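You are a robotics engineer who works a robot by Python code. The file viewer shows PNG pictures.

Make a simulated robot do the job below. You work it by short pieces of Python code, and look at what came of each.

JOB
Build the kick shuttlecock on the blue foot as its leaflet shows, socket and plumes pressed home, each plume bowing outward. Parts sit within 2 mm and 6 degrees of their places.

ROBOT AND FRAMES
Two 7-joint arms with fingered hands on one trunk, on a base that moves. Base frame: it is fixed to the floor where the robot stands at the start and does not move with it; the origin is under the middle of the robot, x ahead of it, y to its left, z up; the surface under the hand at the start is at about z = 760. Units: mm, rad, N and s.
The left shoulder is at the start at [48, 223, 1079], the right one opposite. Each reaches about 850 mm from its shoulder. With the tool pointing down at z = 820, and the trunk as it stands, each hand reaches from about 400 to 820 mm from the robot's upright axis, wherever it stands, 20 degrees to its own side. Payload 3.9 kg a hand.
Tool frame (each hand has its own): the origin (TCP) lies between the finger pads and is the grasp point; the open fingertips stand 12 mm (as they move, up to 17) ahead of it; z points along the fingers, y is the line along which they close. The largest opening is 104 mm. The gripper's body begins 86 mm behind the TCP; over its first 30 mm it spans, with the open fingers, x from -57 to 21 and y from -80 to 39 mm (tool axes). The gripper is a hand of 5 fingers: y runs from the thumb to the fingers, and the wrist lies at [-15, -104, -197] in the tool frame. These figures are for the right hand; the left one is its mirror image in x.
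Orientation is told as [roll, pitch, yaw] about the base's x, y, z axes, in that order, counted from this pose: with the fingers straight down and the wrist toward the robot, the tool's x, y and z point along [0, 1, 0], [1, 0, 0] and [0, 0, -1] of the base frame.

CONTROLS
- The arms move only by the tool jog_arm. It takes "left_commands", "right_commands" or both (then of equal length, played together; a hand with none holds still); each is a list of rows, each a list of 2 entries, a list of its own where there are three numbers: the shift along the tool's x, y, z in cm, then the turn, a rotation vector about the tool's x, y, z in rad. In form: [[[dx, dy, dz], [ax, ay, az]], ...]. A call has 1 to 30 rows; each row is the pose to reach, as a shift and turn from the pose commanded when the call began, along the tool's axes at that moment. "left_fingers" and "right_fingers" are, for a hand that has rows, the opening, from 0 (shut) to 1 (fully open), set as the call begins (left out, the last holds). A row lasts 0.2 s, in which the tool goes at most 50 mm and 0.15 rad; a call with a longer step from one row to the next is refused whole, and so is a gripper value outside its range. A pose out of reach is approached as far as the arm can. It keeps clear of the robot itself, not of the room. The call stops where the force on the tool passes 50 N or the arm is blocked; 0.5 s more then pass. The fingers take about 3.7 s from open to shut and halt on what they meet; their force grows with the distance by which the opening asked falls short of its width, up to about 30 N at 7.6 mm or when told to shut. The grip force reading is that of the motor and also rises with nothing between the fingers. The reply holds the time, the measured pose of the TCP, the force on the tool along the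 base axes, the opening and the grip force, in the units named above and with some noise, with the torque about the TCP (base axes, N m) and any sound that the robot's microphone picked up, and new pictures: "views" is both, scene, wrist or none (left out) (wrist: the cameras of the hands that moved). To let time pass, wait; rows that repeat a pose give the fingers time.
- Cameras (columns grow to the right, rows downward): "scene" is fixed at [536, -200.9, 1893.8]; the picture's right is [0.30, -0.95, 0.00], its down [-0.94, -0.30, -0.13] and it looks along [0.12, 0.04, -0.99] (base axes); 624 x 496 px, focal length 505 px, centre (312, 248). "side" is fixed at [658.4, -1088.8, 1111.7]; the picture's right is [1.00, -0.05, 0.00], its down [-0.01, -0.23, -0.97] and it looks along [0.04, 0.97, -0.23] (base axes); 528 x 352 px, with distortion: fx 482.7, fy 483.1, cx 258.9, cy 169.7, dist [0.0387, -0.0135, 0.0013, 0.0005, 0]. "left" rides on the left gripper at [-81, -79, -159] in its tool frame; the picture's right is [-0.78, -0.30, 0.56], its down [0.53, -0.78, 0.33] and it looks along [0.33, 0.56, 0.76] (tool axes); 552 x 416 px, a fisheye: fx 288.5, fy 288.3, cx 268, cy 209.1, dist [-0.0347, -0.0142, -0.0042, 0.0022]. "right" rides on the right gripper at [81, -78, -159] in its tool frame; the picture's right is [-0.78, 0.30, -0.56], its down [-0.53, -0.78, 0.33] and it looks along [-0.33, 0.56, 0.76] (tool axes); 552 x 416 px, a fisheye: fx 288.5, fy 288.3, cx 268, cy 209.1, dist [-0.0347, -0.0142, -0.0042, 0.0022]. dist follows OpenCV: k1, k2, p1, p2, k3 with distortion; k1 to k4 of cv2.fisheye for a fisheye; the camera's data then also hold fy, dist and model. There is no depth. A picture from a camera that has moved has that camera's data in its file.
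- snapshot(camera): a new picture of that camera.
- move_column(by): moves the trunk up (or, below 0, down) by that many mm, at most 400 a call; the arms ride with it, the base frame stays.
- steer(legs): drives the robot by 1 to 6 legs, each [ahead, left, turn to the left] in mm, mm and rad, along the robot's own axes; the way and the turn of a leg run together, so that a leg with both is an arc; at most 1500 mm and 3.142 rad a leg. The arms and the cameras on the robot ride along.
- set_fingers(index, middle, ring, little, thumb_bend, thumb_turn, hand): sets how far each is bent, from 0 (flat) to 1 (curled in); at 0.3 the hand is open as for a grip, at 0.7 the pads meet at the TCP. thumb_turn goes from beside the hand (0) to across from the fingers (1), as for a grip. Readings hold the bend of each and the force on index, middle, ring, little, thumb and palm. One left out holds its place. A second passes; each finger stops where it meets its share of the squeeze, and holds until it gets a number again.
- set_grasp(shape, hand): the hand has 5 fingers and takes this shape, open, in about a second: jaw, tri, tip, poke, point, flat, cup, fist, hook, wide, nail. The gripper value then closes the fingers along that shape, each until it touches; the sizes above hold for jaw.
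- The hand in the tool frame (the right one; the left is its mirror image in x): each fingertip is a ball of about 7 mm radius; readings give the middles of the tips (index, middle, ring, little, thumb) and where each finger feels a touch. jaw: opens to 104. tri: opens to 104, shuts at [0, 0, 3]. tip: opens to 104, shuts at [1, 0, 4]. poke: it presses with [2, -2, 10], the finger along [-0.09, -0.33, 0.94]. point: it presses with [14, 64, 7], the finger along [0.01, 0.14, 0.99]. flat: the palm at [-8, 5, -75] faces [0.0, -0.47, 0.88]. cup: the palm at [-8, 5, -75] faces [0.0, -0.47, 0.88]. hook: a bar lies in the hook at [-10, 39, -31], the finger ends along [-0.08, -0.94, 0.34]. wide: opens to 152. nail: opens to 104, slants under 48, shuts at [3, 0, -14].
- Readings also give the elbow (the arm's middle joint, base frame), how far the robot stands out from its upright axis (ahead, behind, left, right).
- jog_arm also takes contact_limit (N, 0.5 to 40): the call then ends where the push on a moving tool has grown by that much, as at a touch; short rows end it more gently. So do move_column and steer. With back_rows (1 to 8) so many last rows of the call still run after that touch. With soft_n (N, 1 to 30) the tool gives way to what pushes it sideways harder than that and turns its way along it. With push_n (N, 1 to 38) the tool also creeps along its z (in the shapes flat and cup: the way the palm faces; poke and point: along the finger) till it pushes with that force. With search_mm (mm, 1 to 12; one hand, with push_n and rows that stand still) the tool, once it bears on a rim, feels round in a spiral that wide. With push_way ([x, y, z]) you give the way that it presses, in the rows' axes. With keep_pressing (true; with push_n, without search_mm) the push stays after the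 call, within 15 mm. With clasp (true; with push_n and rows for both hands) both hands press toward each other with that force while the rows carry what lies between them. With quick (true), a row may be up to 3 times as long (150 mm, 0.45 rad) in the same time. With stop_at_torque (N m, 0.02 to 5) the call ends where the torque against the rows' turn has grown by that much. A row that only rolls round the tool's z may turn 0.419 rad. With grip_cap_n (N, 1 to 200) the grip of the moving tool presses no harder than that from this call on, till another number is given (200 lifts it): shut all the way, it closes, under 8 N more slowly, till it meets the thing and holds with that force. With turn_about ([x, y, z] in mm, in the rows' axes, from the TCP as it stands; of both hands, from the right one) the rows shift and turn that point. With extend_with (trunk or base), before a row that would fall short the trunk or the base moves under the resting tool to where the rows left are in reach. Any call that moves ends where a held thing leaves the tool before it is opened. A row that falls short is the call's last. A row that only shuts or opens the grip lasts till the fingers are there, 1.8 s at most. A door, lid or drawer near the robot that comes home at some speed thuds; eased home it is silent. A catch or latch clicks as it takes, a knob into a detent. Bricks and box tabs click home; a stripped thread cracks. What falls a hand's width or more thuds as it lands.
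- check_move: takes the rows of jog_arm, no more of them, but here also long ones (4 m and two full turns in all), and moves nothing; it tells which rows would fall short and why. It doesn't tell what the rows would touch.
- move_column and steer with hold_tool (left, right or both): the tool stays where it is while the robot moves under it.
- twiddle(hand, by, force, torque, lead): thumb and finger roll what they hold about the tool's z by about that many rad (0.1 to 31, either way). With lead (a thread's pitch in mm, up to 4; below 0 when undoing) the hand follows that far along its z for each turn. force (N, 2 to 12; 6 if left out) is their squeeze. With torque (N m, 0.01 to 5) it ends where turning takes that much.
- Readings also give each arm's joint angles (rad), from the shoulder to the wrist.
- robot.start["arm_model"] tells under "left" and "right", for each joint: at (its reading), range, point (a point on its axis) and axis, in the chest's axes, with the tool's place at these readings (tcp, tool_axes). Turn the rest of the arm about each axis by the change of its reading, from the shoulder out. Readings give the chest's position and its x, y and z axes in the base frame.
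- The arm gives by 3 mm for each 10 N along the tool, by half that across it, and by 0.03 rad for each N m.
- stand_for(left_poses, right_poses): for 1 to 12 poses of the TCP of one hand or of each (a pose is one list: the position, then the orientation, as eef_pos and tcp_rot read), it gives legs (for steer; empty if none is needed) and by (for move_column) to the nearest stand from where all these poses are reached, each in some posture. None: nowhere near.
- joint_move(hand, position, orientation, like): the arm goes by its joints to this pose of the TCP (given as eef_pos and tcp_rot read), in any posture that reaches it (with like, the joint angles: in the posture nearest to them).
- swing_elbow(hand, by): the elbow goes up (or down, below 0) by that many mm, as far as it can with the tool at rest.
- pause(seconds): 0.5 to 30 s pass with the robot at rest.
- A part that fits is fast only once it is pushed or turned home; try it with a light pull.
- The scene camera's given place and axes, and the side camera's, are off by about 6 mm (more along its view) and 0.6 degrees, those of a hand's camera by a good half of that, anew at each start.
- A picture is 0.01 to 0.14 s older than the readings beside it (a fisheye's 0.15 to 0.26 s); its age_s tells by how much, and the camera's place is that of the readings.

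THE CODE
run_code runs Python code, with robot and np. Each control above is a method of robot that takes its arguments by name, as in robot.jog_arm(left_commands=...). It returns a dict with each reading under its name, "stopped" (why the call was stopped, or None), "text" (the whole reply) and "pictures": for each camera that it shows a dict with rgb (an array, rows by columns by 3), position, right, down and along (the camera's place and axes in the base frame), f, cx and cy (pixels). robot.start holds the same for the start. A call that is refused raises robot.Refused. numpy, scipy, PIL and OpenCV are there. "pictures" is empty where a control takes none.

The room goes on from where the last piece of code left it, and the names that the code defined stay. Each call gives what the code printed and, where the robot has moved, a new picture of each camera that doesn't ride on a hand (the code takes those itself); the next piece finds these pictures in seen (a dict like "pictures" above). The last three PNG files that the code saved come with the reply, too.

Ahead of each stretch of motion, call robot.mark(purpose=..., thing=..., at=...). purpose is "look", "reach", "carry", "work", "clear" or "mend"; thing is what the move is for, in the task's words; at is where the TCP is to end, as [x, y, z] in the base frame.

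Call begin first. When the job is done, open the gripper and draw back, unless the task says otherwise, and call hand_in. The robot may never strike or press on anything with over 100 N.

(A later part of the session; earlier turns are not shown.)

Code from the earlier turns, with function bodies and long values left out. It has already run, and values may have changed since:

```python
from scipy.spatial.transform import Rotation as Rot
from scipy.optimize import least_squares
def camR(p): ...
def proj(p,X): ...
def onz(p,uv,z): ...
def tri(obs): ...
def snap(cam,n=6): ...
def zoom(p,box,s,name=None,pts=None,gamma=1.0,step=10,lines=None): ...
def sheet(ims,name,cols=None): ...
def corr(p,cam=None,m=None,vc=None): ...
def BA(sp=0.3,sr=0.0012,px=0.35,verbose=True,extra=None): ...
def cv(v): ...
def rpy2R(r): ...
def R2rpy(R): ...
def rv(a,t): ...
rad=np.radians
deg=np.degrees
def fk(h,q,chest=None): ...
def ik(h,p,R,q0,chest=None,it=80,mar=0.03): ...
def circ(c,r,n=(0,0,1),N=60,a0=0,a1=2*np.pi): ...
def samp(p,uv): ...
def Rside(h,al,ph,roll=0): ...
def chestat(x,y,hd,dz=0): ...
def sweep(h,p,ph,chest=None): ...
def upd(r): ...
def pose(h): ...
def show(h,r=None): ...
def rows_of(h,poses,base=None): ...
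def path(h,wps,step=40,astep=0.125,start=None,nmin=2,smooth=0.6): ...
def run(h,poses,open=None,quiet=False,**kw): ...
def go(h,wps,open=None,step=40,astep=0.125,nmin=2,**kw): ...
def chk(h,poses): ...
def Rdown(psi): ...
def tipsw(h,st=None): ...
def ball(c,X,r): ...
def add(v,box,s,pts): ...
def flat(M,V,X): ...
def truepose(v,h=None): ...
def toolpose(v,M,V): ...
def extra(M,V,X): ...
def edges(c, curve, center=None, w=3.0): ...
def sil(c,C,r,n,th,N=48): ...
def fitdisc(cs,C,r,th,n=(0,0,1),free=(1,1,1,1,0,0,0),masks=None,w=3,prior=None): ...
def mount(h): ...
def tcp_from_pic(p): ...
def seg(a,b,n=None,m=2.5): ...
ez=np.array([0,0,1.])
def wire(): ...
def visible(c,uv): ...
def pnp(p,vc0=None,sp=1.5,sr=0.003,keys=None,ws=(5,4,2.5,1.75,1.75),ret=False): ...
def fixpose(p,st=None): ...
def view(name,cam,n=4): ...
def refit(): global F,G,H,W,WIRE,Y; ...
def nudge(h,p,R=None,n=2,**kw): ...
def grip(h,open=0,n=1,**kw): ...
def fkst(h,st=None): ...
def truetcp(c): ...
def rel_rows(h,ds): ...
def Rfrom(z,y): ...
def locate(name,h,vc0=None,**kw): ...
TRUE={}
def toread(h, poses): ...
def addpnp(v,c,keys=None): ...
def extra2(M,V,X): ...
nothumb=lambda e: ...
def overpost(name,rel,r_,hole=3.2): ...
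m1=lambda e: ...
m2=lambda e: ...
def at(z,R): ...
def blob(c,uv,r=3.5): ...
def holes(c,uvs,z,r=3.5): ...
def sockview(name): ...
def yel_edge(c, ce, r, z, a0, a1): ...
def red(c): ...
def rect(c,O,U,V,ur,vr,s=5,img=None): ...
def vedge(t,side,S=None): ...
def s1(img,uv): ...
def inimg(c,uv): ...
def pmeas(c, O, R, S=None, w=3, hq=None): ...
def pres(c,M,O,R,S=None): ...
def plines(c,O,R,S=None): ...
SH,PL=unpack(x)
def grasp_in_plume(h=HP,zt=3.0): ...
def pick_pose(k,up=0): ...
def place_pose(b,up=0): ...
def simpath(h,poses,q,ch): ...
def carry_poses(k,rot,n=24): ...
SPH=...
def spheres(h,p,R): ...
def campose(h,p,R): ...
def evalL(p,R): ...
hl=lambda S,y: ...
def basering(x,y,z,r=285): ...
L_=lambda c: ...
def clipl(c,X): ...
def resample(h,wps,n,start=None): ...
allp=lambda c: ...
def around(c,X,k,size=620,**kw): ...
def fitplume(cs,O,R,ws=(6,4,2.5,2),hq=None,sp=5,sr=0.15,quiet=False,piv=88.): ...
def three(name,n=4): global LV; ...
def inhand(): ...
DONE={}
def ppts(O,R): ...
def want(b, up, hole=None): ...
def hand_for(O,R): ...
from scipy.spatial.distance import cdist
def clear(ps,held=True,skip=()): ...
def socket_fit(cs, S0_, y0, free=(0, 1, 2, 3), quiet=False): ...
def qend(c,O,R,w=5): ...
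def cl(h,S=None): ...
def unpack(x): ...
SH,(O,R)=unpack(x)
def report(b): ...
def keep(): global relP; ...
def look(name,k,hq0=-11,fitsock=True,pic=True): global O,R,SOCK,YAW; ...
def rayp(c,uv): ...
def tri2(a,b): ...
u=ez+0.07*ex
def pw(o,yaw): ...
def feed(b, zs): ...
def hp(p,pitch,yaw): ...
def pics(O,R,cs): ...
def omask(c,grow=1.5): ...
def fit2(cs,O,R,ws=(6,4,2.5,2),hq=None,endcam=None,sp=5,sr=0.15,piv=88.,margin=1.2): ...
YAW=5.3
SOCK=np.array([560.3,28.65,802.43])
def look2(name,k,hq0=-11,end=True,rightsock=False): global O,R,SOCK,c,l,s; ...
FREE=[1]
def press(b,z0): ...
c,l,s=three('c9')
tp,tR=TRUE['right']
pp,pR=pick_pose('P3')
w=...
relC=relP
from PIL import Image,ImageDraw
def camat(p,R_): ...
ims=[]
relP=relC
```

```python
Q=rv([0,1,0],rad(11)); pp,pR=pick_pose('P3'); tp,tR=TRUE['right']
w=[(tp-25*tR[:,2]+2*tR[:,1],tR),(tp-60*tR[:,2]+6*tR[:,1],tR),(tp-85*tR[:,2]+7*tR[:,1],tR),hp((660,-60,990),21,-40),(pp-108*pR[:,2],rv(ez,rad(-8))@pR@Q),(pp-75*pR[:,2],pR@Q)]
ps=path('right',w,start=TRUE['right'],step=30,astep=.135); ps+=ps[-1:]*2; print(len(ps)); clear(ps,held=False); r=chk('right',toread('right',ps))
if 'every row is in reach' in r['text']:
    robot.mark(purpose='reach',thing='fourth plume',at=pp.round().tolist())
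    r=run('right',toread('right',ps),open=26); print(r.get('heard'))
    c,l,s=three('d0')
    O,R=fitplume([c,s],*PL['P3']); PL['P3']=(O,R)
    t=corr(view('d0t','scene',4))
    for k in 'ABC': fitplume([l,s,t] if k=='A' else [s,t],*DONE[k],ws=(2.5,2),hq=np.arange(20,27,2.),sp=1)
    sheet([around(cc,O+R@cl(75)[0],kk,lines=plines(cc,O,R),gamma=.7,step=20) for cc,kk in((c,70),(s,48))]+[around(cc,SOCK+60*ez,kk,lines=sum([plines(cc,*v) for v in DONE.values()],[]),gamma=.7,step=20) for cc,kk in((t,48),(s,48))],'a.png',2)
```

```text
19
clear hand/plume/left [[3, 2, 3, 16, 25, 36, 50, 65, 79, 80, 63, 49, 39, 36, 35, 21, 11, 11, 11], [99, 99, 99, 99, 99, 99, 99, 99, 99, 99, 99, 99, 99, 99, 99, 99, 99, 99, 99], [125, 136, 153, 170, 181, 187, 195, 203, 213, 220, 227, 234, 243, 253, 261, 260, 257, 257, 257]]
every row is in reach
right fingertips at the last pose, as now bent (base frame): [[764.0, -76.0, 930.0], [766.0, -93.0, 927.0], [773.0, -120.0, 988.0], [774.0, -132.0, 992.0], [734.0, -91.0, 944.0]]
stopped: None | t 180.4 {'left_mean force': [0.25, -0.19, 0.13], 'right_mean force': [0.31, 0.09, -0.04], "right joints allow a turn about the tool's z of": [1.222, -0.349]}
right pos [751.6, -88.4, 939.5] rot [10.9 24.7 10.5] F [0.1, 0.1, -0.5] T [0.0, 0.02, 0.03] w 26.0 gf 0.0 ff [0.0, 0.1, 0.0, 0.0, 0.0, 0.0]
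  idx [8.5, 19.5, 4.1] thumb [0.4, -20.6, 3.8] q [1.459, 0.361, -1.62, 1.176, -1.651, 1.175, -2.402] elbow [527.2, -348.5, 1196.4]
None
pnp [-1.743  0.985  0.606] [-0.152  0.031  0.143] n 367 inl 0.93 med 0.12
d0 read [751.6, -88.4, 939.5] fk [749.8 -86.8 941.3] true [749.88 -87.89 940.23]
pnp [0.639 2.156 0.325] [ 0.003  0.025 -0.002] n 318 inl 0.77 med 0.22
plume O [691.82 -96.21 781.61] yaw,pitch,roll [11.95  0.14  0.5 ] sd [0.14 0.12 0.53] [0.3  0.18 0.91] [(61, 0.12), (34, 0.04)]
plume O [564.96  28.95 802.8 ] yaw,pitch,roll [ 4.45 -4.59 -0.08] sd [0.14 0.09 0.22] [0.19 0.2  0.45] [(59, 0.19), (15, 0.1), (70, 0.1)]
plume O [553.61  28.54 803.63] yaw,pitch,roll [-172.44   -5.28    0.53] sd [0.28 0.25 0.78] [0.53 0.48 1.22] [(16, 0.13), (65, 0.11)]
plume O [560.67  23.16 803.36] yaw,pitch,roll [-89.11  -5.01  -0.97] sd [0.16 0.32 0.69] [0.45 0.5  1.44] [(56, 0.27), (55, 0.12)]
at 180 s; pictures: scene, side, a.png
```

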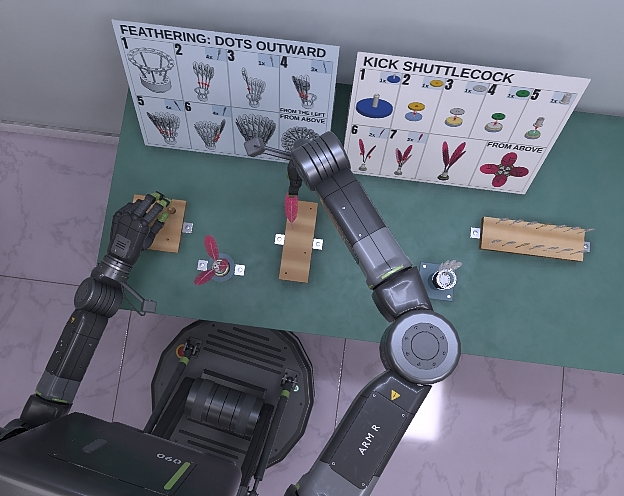

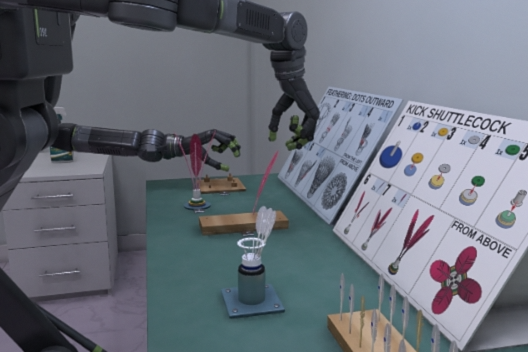

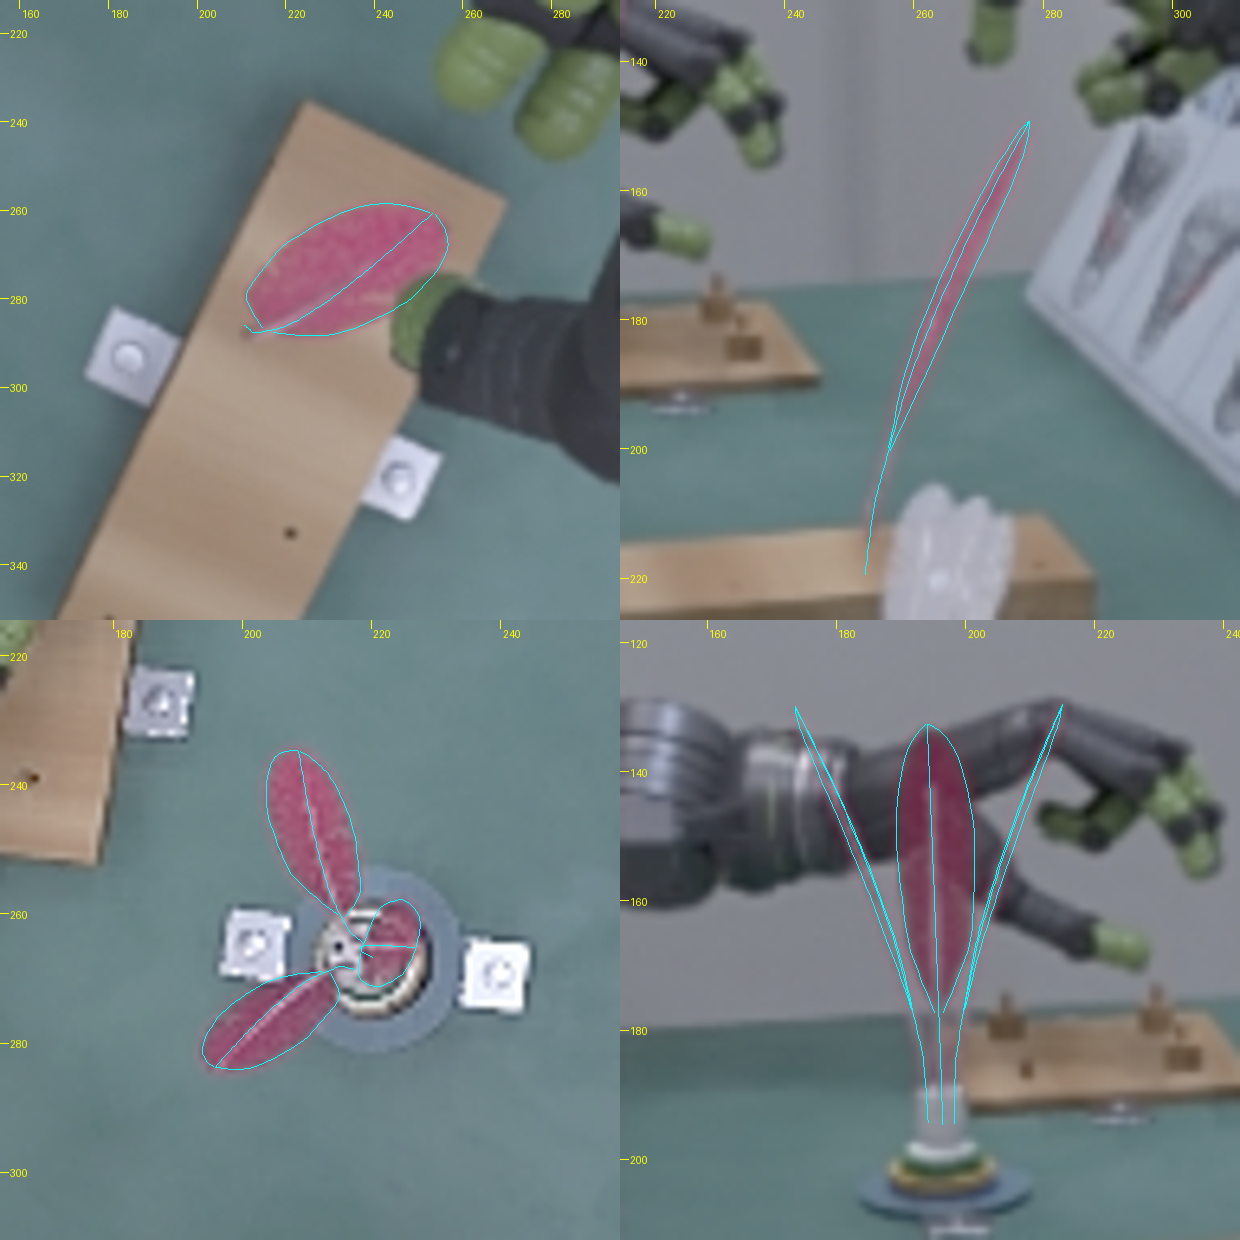

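```python
PL['P3']=(np.array([691.65,-96.35,780.5]),rv(ez,rad(11.0))); pp,pR=pick_pose('P3')
pp=pp-0.6*pR[:,0]   # the pads touch 3 mm ahead of the TCP: keep them on the rachis
ps=path('right',[(pp-50*pR[:,2]+4*pR[:,1],pR@Q),(pp,pR@Q)],start=TRUE['right'],step=20); ps+=ps[-1:]*2
run('right',toread('right',ps),open=16)
c=locate('d1','right'); e=(TRUE['right'][0]-pp)@pR; print(e)
if np.abs(e[:2]).max()<2.2:
    r=grip('right',0,grip_cap_n=8); P3=PL.pop('P3')
    c,l,s=three('d2'); O,R=fit2([c,s],*P3,ws=(3,3,2.5,2),sp=.7); keep(); print(relP[0])
    b=YAW+90
    robot.mark(purpose='carry',thing='fourth plume',at=hand_for(*want(b,8))[0].round().tolist())
    run('right',rel_rows('right',[u*z for z in (2,5,10,17,27,40,51,56,56)]))
    c,l,s=three('d3'); O,R=fit2([c,s],*inhand(),ws=(3,3,2.5,2),hq=np.arange(-11,27,1.),sp=.7); keep(); print(relP[0])
    sheet([around(cc,O+R@cl(55)[0],kk,lines=plines(cc,O,R),gamma=.7,step=20) for cc,kk in((c,70),(l,100),(s,48))],'a.png',3)
```

```text
stopped: None | t 182.1 {'left_mean force': [0.08, 0.01, 0.3], 'right_mean force': [0.21, 0.19, -0.12], "right joints allow a turn about the tool's z of": [1.396, -0.349]}
right pos [724.2, -91.2, 870.6] rot [10.8 24.8 11.1] F [-0.8, 0.0, -0.1] T [0.04, 0.0, 0.05] w 16.3 gf 0.0 ff [0.0, 0.0, 0.1, 0.1, 0.0, 0.1]
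  idx [8.7, 14.2, 4.0] thumb [-0.1, -16.0, 3.5] q [1.353, 0.396, -1.672, 1.251, -1.742, 1.059, -2.34] elbow [519.5, -360.9, 1163.7]
pnp [-1.302  0.127  0.608] [-0.016  0.103  0.061] n 314 inl 0.95 med 0.11
d1 read [724.2, -91.2, 870.6] fk [722.8 -89.7 873. ] true [722.61 -91.11 871.2 ]
[-0.167  0.883 -0.373]
stopped: None | t 183.7 {'left_mean force': [-0.16, 0.02, 0.19], 'right_mean force': [-0.14, -0.27, 0.18], 'right_touch': [[8.8, 1.8, 2.9], [-7.8, -1.2, 4.3], None, None, [0.0, -1.7, 2.2]], "right joints allow a turn about the tool's z of": [1.396, -0.349]}
right pos [722.0, -92.3, 869.5] rot [10.7 24.8 10.9] F [-1.9, 0.0, -0.2] T [0.02, -0.02, 0.01] w 0.5 gf 7.9 ff [2.7, 3.6, 0.0, 0.1, 6.6, 0.0]
  idx [9.3, 6.3, 2.9] thumb [0.3, -6.8, 2.3] q [1.351, 0.398, -1.672, 1.251, -1.744, 1.059, -2.34] elbow [518.5, -362.2, 1163.1]
pnp [0.301 0.477 1.131] [0.033 0.093 0.111] n 314 inl 0.96 med 0.11
d2 read [722.0, -92.3, 869.5] fk [722.6 -91.2 871.7] true [722.09 -91.69 870.59]
pnp [0.808 1.908 0.275] [0.067 0.029 0.079] n 314 inl 0.78 med 0.23
plume O [691.45 -96.07 781.35] ypr [ 2.47  1.09 -2.53] sd [0.11 0.11 0.42] [0.47 0.18 1.23] [(67, 12, 0.2), (20, 1, 0.12)]
[-15.996   9.433  92.607]
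stopped: None | t 185.7 {'right_touch': [[9.0, 1.2, 3.1], [-7.1, -0.4, 3.4], None, None, [-0.9, -2.0, 3.1]], "right joints allow a turn about the tool's z of": [1.571, -0.349]}
right pos [726.4, -90.6, 927.0] rot [10.7 24.7 11.1] F [0.2, -0.3, 0.0] T [-0.03, 0.05, 0.05] w 0.0 gf 7.8 ff [2.8, 3.8, 0.0, 0.1, 6.5, 0.0]
  idx [8.2, 5.6, 4.1] thumb [-0.5, -6.7, 2.5] q [1.438, 0.421, -1.635, 1.309, -1.696, 1.152, -2.327] elbow [521.4, -364.8, 1188.9]
pnp [-1.506  0.325 -1.935] [0.001 0.07  0.007] n 354 inl 0.95 med 0.1
d3 read [726.4, -90.6, 927.0] fk [725.1 -89.9 928. ] true [724.67 -90.27 925.05]
pnp [0.807 1.972 0.258] [0.065 0.007 0.083] n 314 inl 0.78 med 0.23
plume O [690.76 -96.71 837.13] ypr [ 4.55  3.34 -2.73] sd [0.11 0.1  0.36] [0.46 0.17 1.07] [(93, 37, 0.09), (27, 4, 0.12)]
[-17.369   5.48   92.681]
at 186 s; pictures: scene, side, a.png
```

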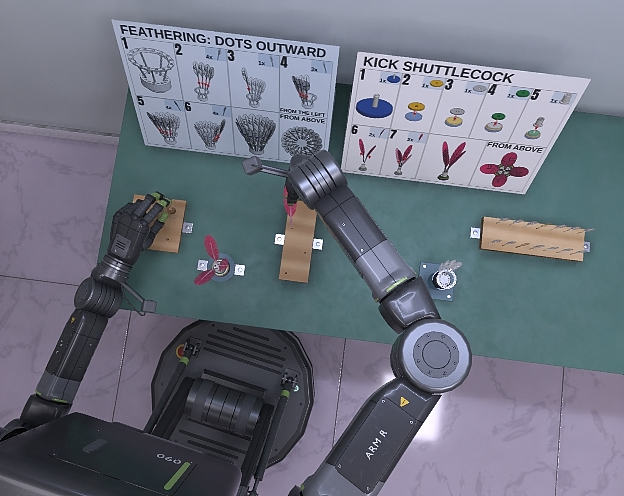

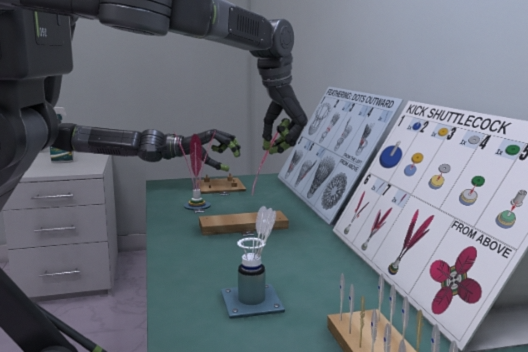

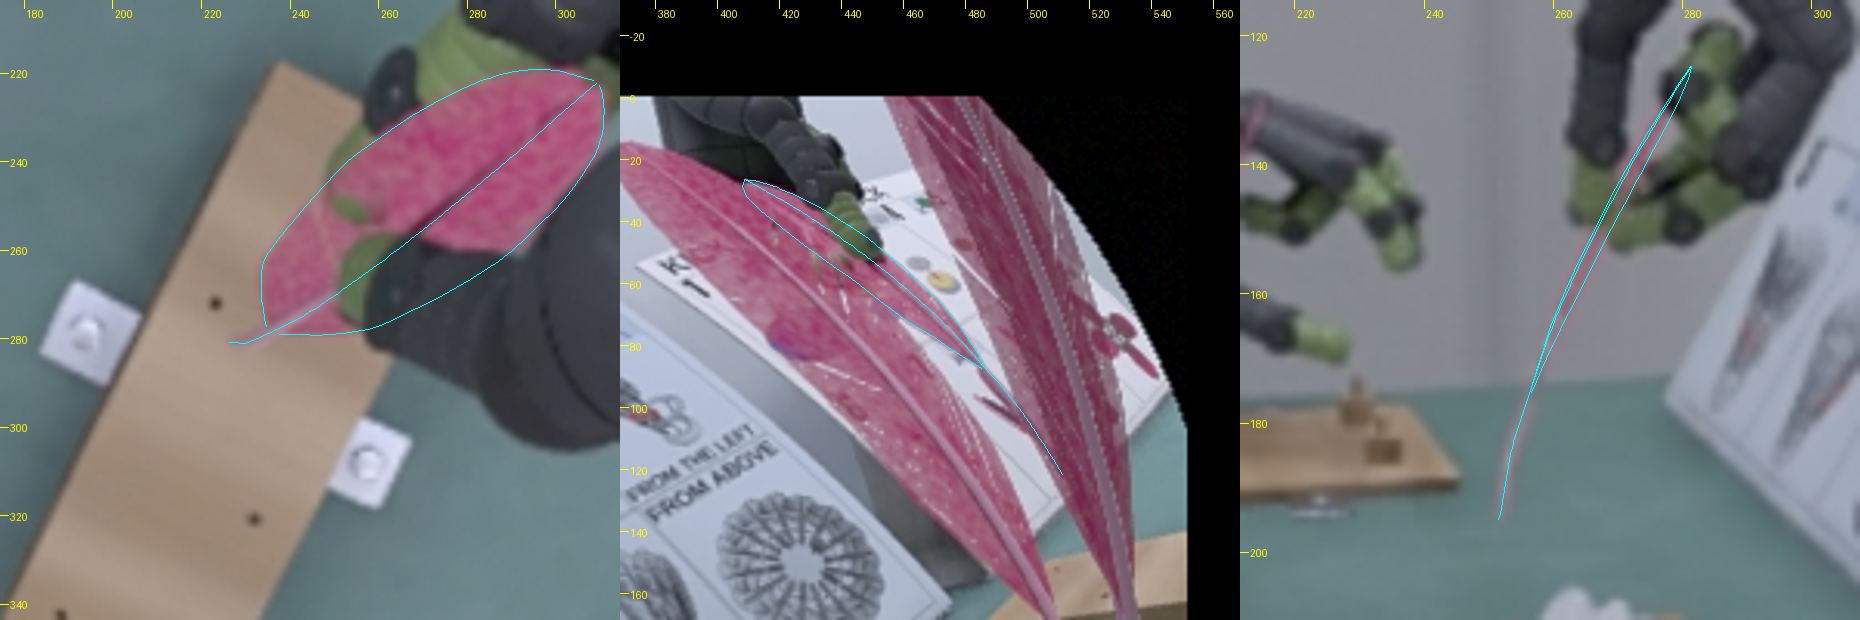

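```python
def off(q,d): return q[0]+np.array(d,float),q[1]
w1=[pw((692,-60,880),-60),pw((680,-5,905),-125),pw((652,50,912),-180),pw((615,72,900),-215)]
w2=[pw((580,70,878),-245),off(hand_for(*want(b,32)),(-1,16,0)),off(hand_for(*want(b,9)),(0,2,0))]
ps1=path('right',w1,start=TRUE['right'],astep=0.143,step=25); ps2=path('right',w2,start=ps1[-1],astep=0.135,step=22); print(len(ps1),len(ps2))
clear(ps1); clear(ps2); clear([hand_for(*want(b,z)) for z in (3,-5,-14)])
print([np.r_[p,deg(R2rpy(R_))].round().tolist() for p,R_ in w1+w2])
r=chk('right',toread('right',ps1[1::2]+ps2[::2]+[hand_for(*want(b,z)) for z in (8,-16)]+[hand_for(*want(b-a,-14)) for a in (3,6,9)])); print(len(ps1[1::2]+ps2[::2])+2)
```

```text
29 10
clear hand/plume/left [[144, 140, 136, 133, 129, 126, 124, 122, 120, 114, 109, 103, 98, 93, 90, 83, 80, 74, 63, 54, 47, 42, 41, 42, 43, 47, 53, 53, 54], [151, 148, 145, 142, 138, 135, 132, 129, 126, 119, 111, 104, 97, 90, 84, 78, 73, 65, 58, 52, 48, 46, 43, 37, 31, 28, 27, 29, 31], [248, 245, 242, 239, 237, 235, 233, 232, 229, 223, 217, 210, 205, 199, 194, 190, 185, 178, 170, 162, 149, 138, 128, 119, 111, 104, 96, 89, 85]]
clear hand/plume/left [[52, 49, 47, 45, 43, 37, 33, 30, 24, 21], [30, 29, 26, 25, 25, 21, 18, 17, 13, 9], [83, 79, 75, 71, 68, 62, 57, 53, 51, 51]]
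clear hand/plume/left [[19, 17, 14], [7, 7, 7], [50, 46, 43]]
[[703.0, -79.0, 972.0, 13.0, 17.0, -53.0], [667.0, -23.0, 997.0, 13.0, 17.0, -118.0], [630.0, 51.0, 1004.0, 13.0, 17.0, -173.0], [597.0, 85.0, 992.0, 13.0, 17.0, 152.0], [571.0, 90.0, 970.0, 13.0, 17.0, 122.0], [557.0, 71.0, 940.0, 13.0, 17.0, 103.0], [558.0, 57.0, 917.0, 13.0, 17.0, 103.0]]
right hand would fall short: row 12, 13, 14, 15, 16, 17, 18, 19, 20, 21, 22, 23, 24 (row 12: joint 7 at its end (1 is at the shoulder); short by 10.0 mm and 2.129 rad; another posture of the arm reaches the last pose; with extend_with the robot looks for a place from which the rows are in reach)
right fingertips at the last pose, as now bent (base frame): [[556.0, 59.0, 892.0], [573.0, 57.0, 889.0], [602.0, 68.0, 953.0], [615.0, 69.0, 956.0], [565.0, 47.0, 894.0]]
21
at 186 s; pictures: scene, side
```

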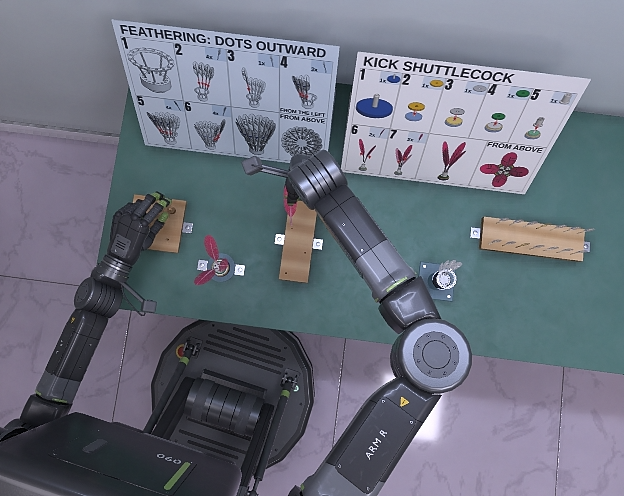

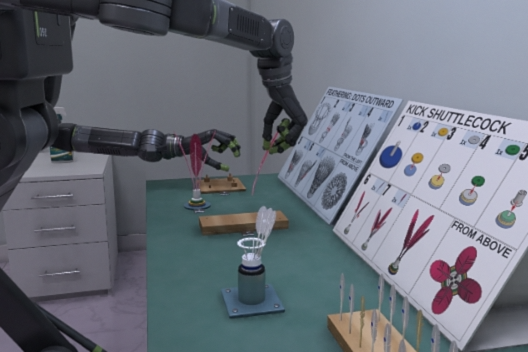

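```python
w1=[pw((692,-60,880),-58),pw((682,-8,905),-118),pw((664,34,912),-160)]
w2=[pw((622,70,903),-208),pw((582,70,878),-243),off(hand_for(*want(b,32)),(-1,16,0)),off(hand_for(*want(b,9)),(0,2,0))]
ps1=path('right',w1,start=TRUE['right'],astep=0.143,step=25); ps2=path('right',w2,start=ps1[-1],astep=0.14,step=22); print(len(ps1),len(ps2))
clear(ps1); clear(ps2)
allp=ps1[1::2]+ps2[::2]+[hand_for(*want(b,z)) for z in (8,-16)]; n0=len(allp); allp+=[hand_for(*want(b-a,-14)) for a in (3,6,9,12)]
rows=rows_of('right',toread('right',allp)); prev=np.zeros(3)
for row in rows:
    v=np.array(row[1]); n=np.linalg.norm(v); v2=v*(1-2*np.pi/n)
    if np.linalg.norm(v2-prev)<np.linalg.norm(v-prev): v=v2
    row[1]=v.tolist(); prev=v
print(n0,robot.check_move(right_commands=rows)['text'])
```

```text
22 16
clear hand/plume/left [[144, 140, 136, 132, 129, 126, 124, 122, 119, 113, 107, 102, 97, 93, 90, 84, 80, 70, 61, 53, 48, 46], [151, 148, 145, 141, 138, 134, 131, 129, 124, 117, 110, 102, 95, 89, 83, 77, 70, 62, 56, 51, 49, 48], [248, 245, 242, 239, 237, 235, 233, 231, 228, 221, 215, 209, 203, 198, 194, 189, 182, 174, 167, 159, 149, 145]]
clear hand/plume/left [[44, 40, 38, 40, 44, 51, 53, 49, 46, 44, 42, 38, 33, 30, 24, 21], [46, 43, 36, 30, 27, 27, 28, 27, 27, 25, 25, 21, 17, 17, 13, 9], [140, 131, 121, 113, 106, 99, 90, 84, 78, 73, 69, 63, 58, 54, 51, 51]]
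21 every row is in reach
right fingertips at the last pose, as now bent (base frame): [[558.0, 60.0, 892.0], [574.0, 57.0, 889.0], [604.0, 66.0, 953.0], [618.0, 66.0, 956.0], [566.0, 47.0, 894.0]]
at 186 s; pictures: scene, side
```

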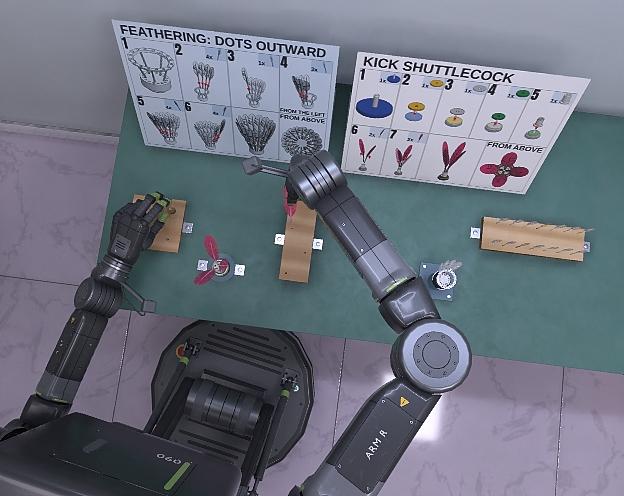

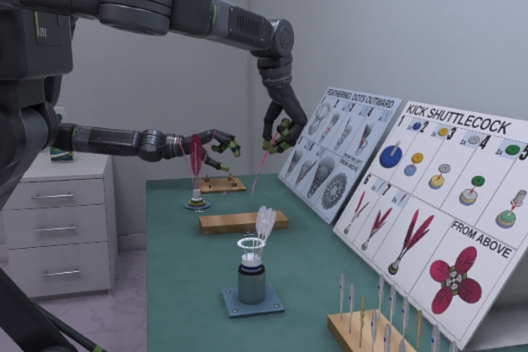

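```python
w2=[pw((622,70,903),-208),pw((580,71,878),-243),off(hand_for(*want(b,32)),(-4,18,-1)),off(hand_for(*want(b,9)),(-2.8,3,-1))]
ps2=path('right',w2,start=ps1[-1],astep=0.14,step=22); ps2+=ps2[-1:]*2
q1,q2=toread('right',ps1),toread('right',ps2)
r=run('right',q1)
if r['stopped'] is None:
    r=run('right',q2); print(r.get('heard'))
    c,l,s=three('d4'); SOCK_,YAW_,cv_=socket_fit([c,l],SOCK,YAW,FREE)
    O,R=inhand(); report(b); pics(O,R,(c,l,s))
```

```text
stopped: None | t 191.2 {'right_touch': [[10.0, 0.5, 3.3], [-8.2, -1.0, 4.2], None, None, [-0.5, -2.2, 3.1]], "right joints allow a turn about the tool's z of": [2.618, -4.363]}
right pos [644.7, 26.3, 1005.5] rot [  12.4   17.1 -152.8] F [0.1, -0.1, -0.4] T [0.02, -0.01, -0.02] w 0.0 gf 8.2 ff [2.7, 4.1, 0.0, 0.0, 6.7, 0.1]
  idx [9.0, 6.1, 3.6] thumb [-0.5, -6.7, 2.5] q [1.607, -0.154, -1.679, 1.073, -1.374, 1.866, 0.864] elbow [533.4, -184.1, 1240.6]
stopped: None | t 194.9 {'left_mean force': [-0.29, 0.09, -0.37], 'right_mean force': [0.01, -0.01, 0.04], 'right_touch': [[10.3, 1.3, 2.9], [-7.8, -1.0, 4.4], None, None, [-0.5, -0.2, 3.2]], "right joints allow a turn about the tool's z of": [0.175, -1.222]}
right pos [559.2, 56.6, 917.7] rot [ 12.7  16.7 102.3] F [-0.7, 0.4, 0.8] T [0.01, 0.0, -0.03] w 0.0 gf 8.0 ff [2.8, 4.2, 0.1, 0.1, 6.8, 0.0]
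  idx [9.0, 6.1, 3.6] thumb [-0.5, -6.7, 2.5] q [1.429, 0.094, -1.709, 1.419, -1.353, 1.161, 2.707] elbow [541.6, -262.4, 1181.7]
None
pnp [ 0.309 -1.481  0.837] [-0.116 -0.049 -0.092] n 142 inl 0.89 med 0.14
d4 read [559.2, 56.6, 917.7] fk [556.1  55.3 919.3] true [559.73  54.68 918.5 ]
pnp [ 1.443 -0.12  -0.908] [0.052 0.03  0.119] n 315 inl 0.79 med 0.22
socket [560.06  28.75 802.55   3.76   8.56   2.01   4.47] [(np.float64(0.31), np.float64(-0.17)), (np.float64(0.04), np.float64(-0.02))] 0.16
end-hole [ 1.28 -0.84 10.67] stub dir [-0.004  0.044  0.999] turn needed [0.28 0.04 0.29]
at 195 s; pictures: scene, side, a.png
```

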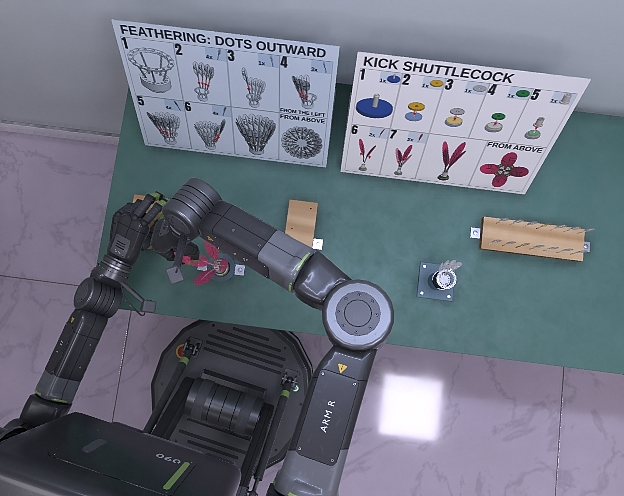

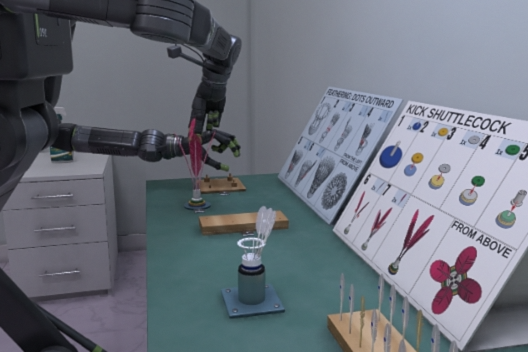

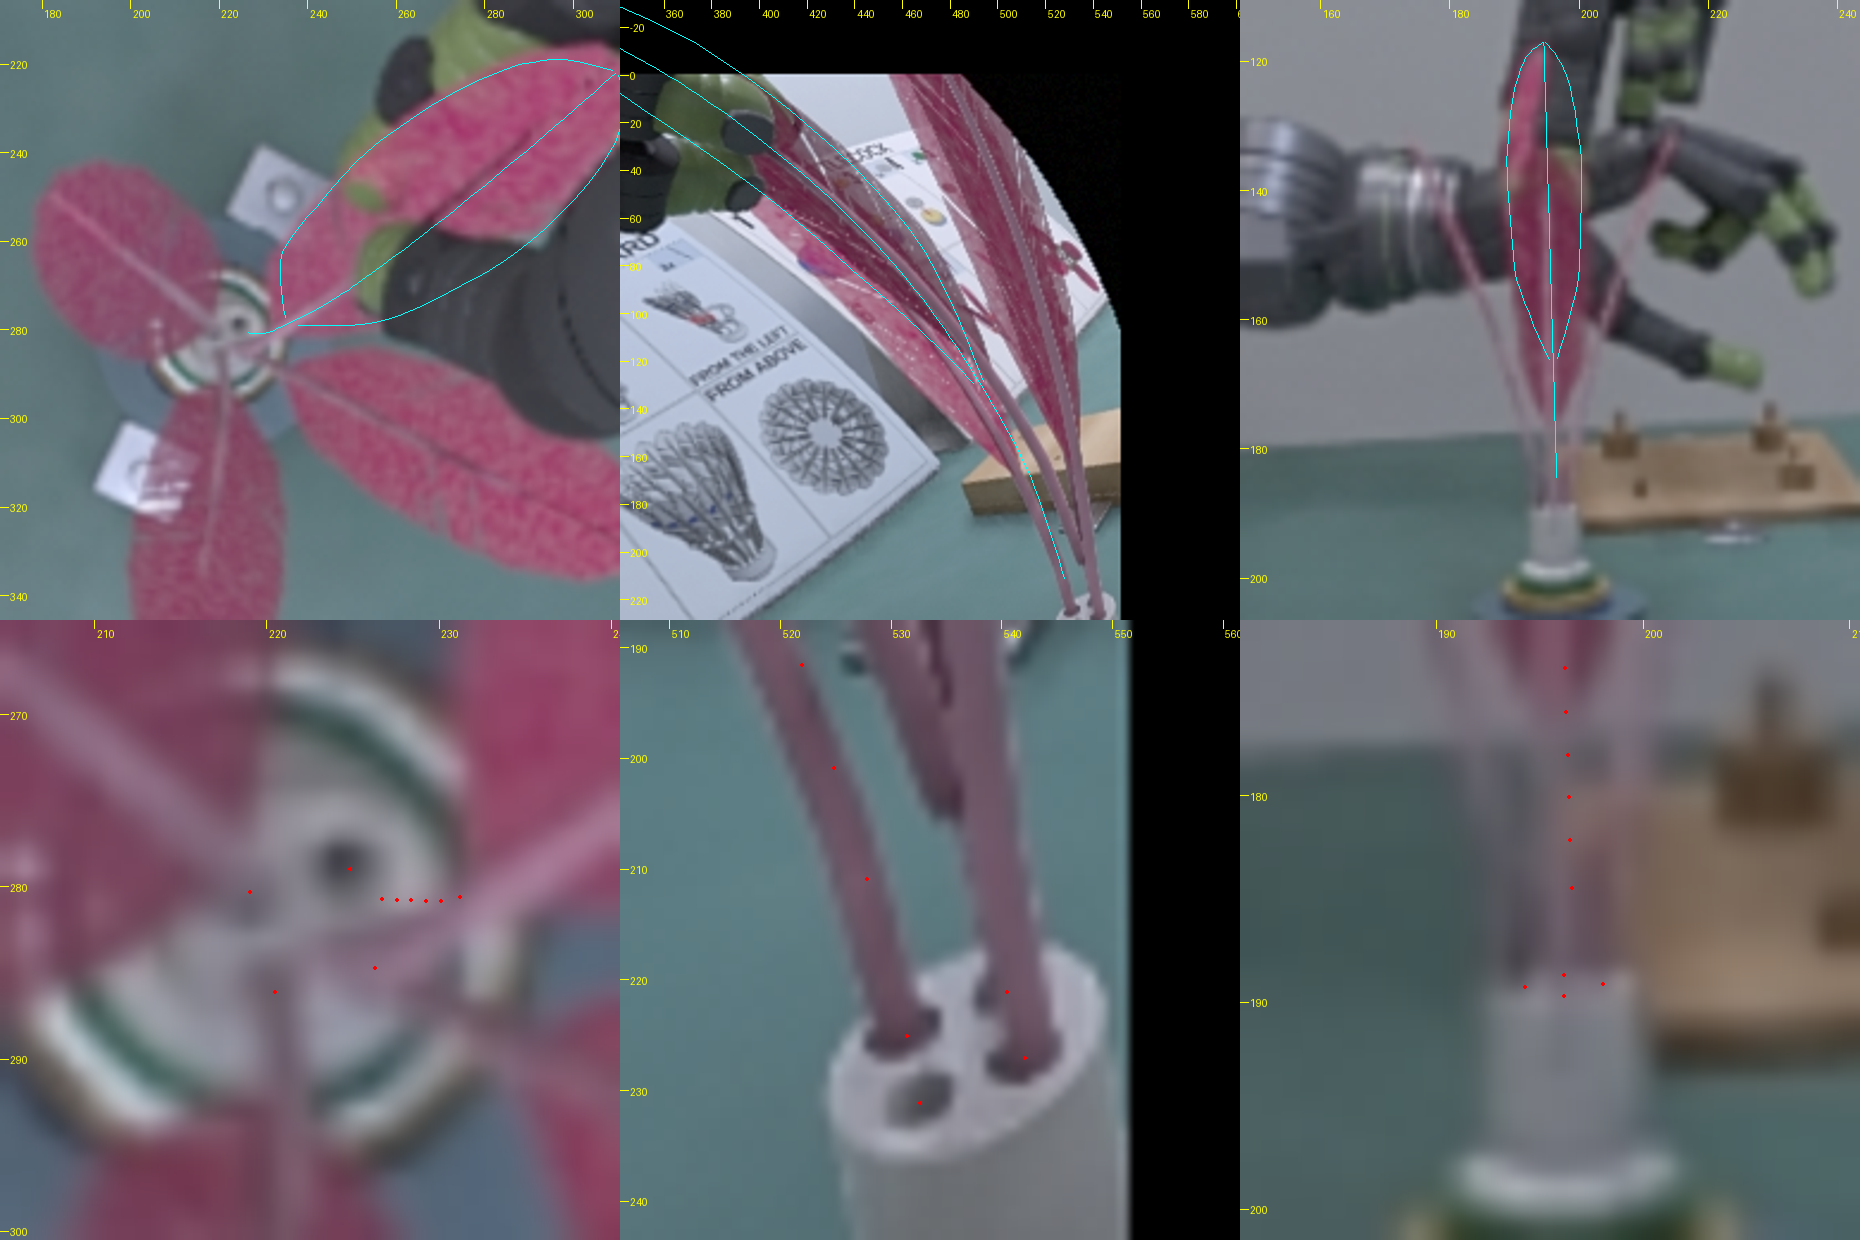

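```python
def triang(obs,X0): return least_squares(lambda X:np.concatenate([proj(cc,X[None])[0]-uv for cc,uv in obs]),X0)
so=triang([(c,np.array([222.3,284.0])),(l,np.array([535.3,204.0]))],SOCK+10*ez); print(so.x-SOCK,so.fun)
O,R=inhand(); pv=O+R@cl(88)[0]; E=O+R@cl(-SH['stub'])[0]
dR=Rot.align_vectors([so.x-pv],[E-pv])[0].as_matrix(); print(deg(Rot.from_matrix(dR).as_rotvec()),np.linalg.norm(so.x-pv)-np.linalg.norm(E-pv))
O,R=pv+dR@(O-pv),dR@R
O,R=fit2([c,l,s],O,R,ws=(3,3,2.5,2),hq=np.arange(-11,27,1.),sp=1); d=report(b); pics(O,R,(c,l,s))
for k,v in DONE.items(): print(k,cdist(cl(np.arange(-13.5,40,.5))@R.T+O,cl(np.arange(0,60,.5))@v[1].T+v[0]).min())
```

```text
[-0.962 -1.938 11.412] [-0.171  0.027 -0.106  0.016]
[-3.064  0.955 -0.251] 0.536873211125581
plume O [559.69  27.47 828.04] ypr [95.52 -1.39  1.04] sd [0.1  0.16 0.47] [0.16 0.34 0.96] [(63, 6, 0.26), (26, 24, 0.13), (17, 0, 0.15)]
end-hole [-0.37 -6.48 12.01] stub dir [0.009 0.096 0.995] turn needed [ 3.27 -0.74 -0.27]
A 7.069154398985606
B 5.542918029950132
C 4.074094596187342
at 195 s; pictures: a.png
```

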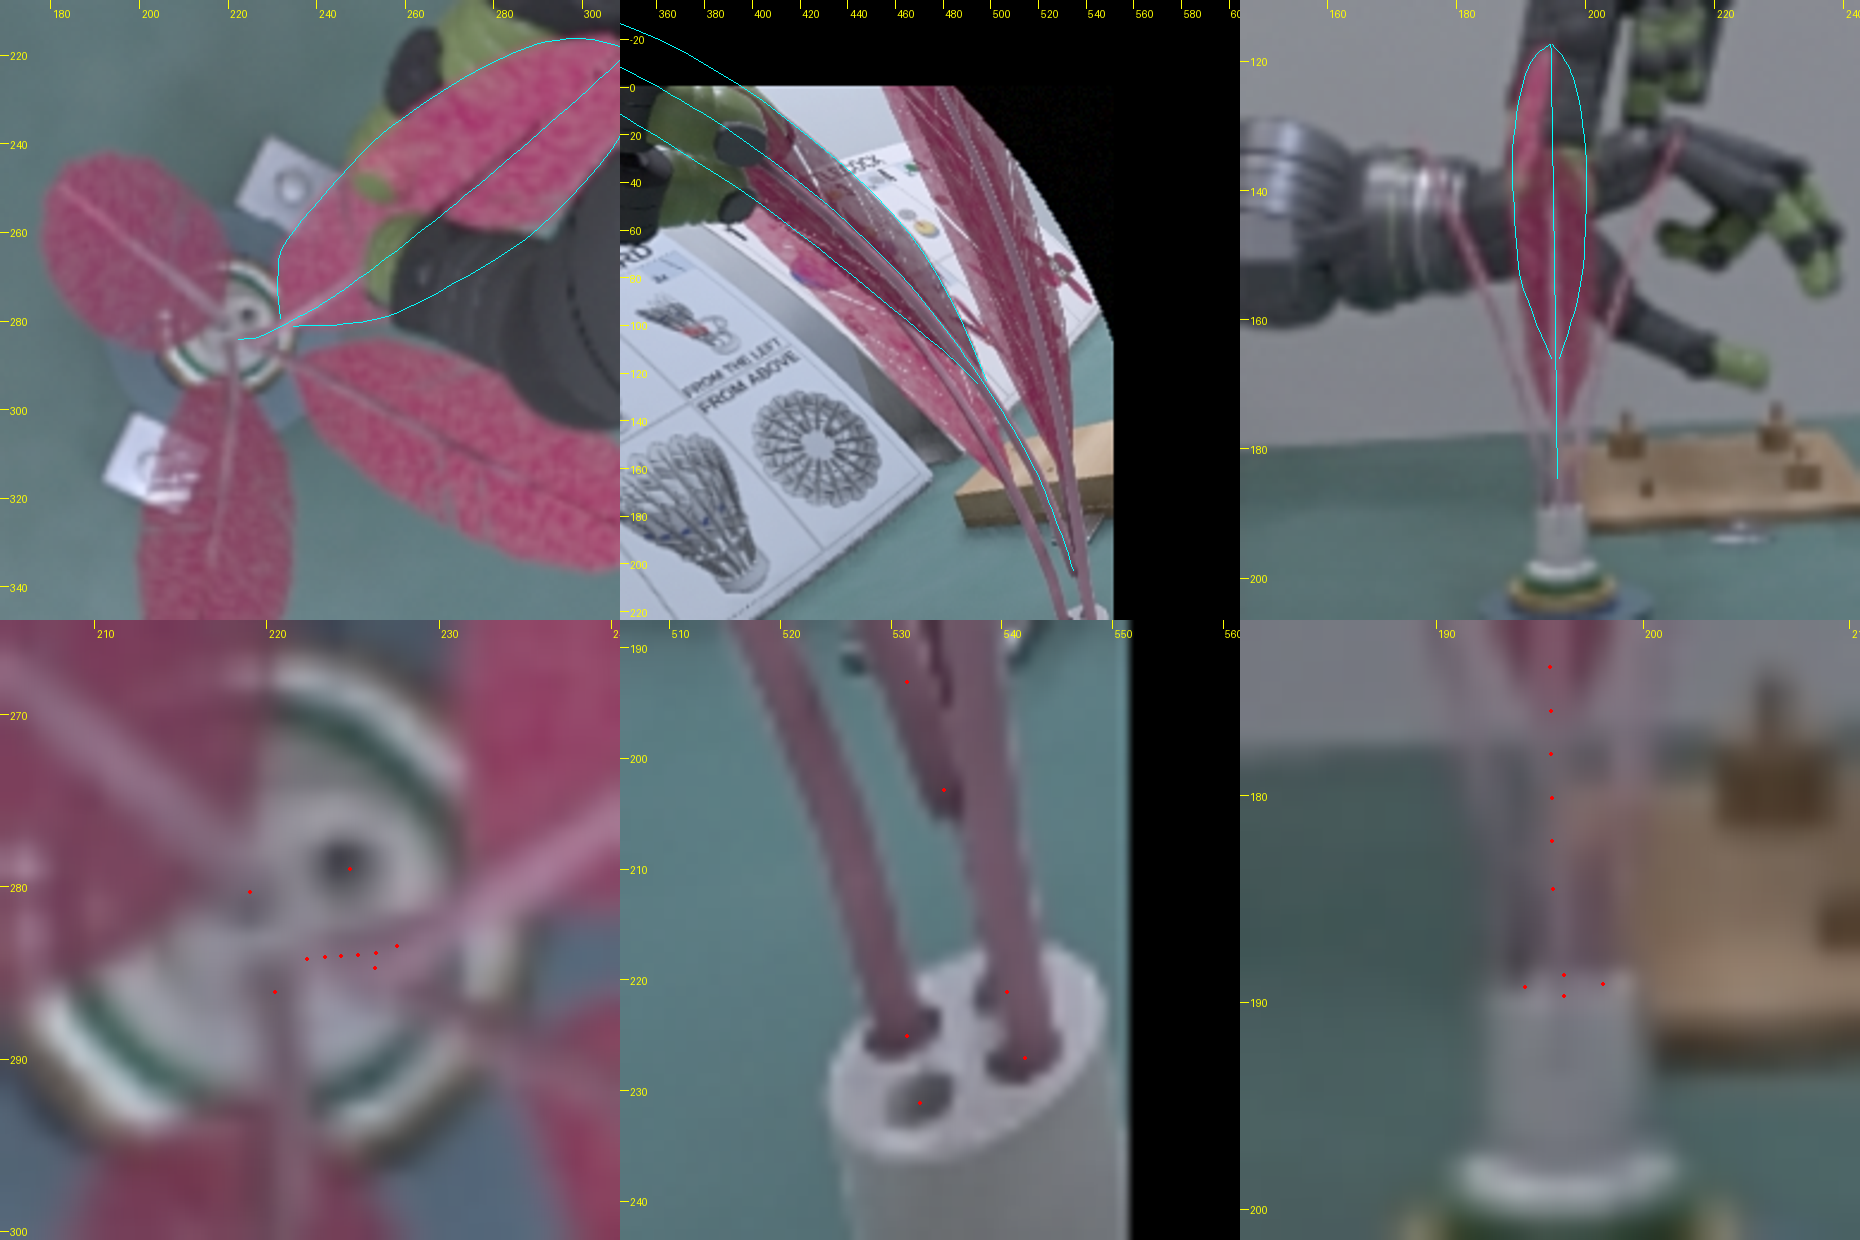

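```python
keep(); clear([hand_for(*want(b,z)) for z in (3,-5,-14)])
ps=path('right',[hand_for(*want(b,3.2))],start=TRUE['right'],step=4,astep=.02); ps+=ps[-1:]*2
r=chk('right',toread('right',ps+[hand_for(*want(b,-16))]))
run('right',toread('right',ps)); d=look2('d5',1,end=False,rightsock=True)
```

```text
clear hand/plume/left [[19, 16, 13], [7, 7, 7], [54, 51, 48]]
every row is in reach
right fingertips at the last pose, as now bent (base frame): [[546.0, 61.0, 888.0], [563.0, 62.0, 885.0], [591.0, 75.0, 949.0], [604.0, 77.0, 952.0], [558.0, 51.0, 890.0]]
stopped: None | t 196.4 {'left_mean force': [0.21, 0.03, -0.09], 'right_mean force': [0.09, -0.11, -0.32], 'right_touch': [[10.7, 1.0, 2.7], [-8.2, -1.3, 3.8], None, None, [-0.6, -0.9, 2.1]], "right joints allow a turn about the tool's z of": [0.175, -1.222]}
right pos [556.5, 57.0, 911.1] rot [ 11.3  13.7 102. ] F [-0.7, -0.1, 1.1] T [-0.01, 0.01, 0.04] w 0.0 gf 8.2 ff [2.8, 4.1, 0.0, 0.1, 6.8, 0.0]
  idx [9.0, 6.1, 3.6] thumb [-0.5, -6.7, 2.5] q [1.403, 0.131, -1.703, 1.459, -1.377, 1.103, 2.69] elbow [540.4, -274.2, 1175.1]
pnp [ 1.149 -1.256 -0.234] [-0.112 -0.1    0.028] n 133 inl 0.86 med 0.15
d5 read [556.5, 57.0, 911.1] fk [554.7  55.9 911.9] true [557.95  55.4  910.84]
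pnp [ 1.229  0.297 -0.648] [ 0.059  0.081 -0.027] n 296 inl 0.81 med 0.2
socket [559.75  28.92 802.72   2.52   8.54   2.13   4.43] [(np.float64(-0.07), np.float64(-0.0)), (np.float64(-0.03), np.float64(0.02))] 0.15
by the hand: end-hole [-0.32 -0.1   2.66] stub dir [-0.003  0.04   0.999] turn needed [ 0.04 -0.07 -0.46]
plume O [558.99  33.43 819.64] ypr [96.08 -4.64  0.03] sd [0.1  0.18 0.44] [0.17 0.32 1.01] [(95, 38, 0.1), (0, 0, None), (17, 0, 0.11)]
end-hole [-0.35  0.01  3.3 ] stub dir [-0.004  0.038  0.999] turn needed [-0.07 -0.03 -0.78]
at 196 s; pictures: scene, side, a.png
```

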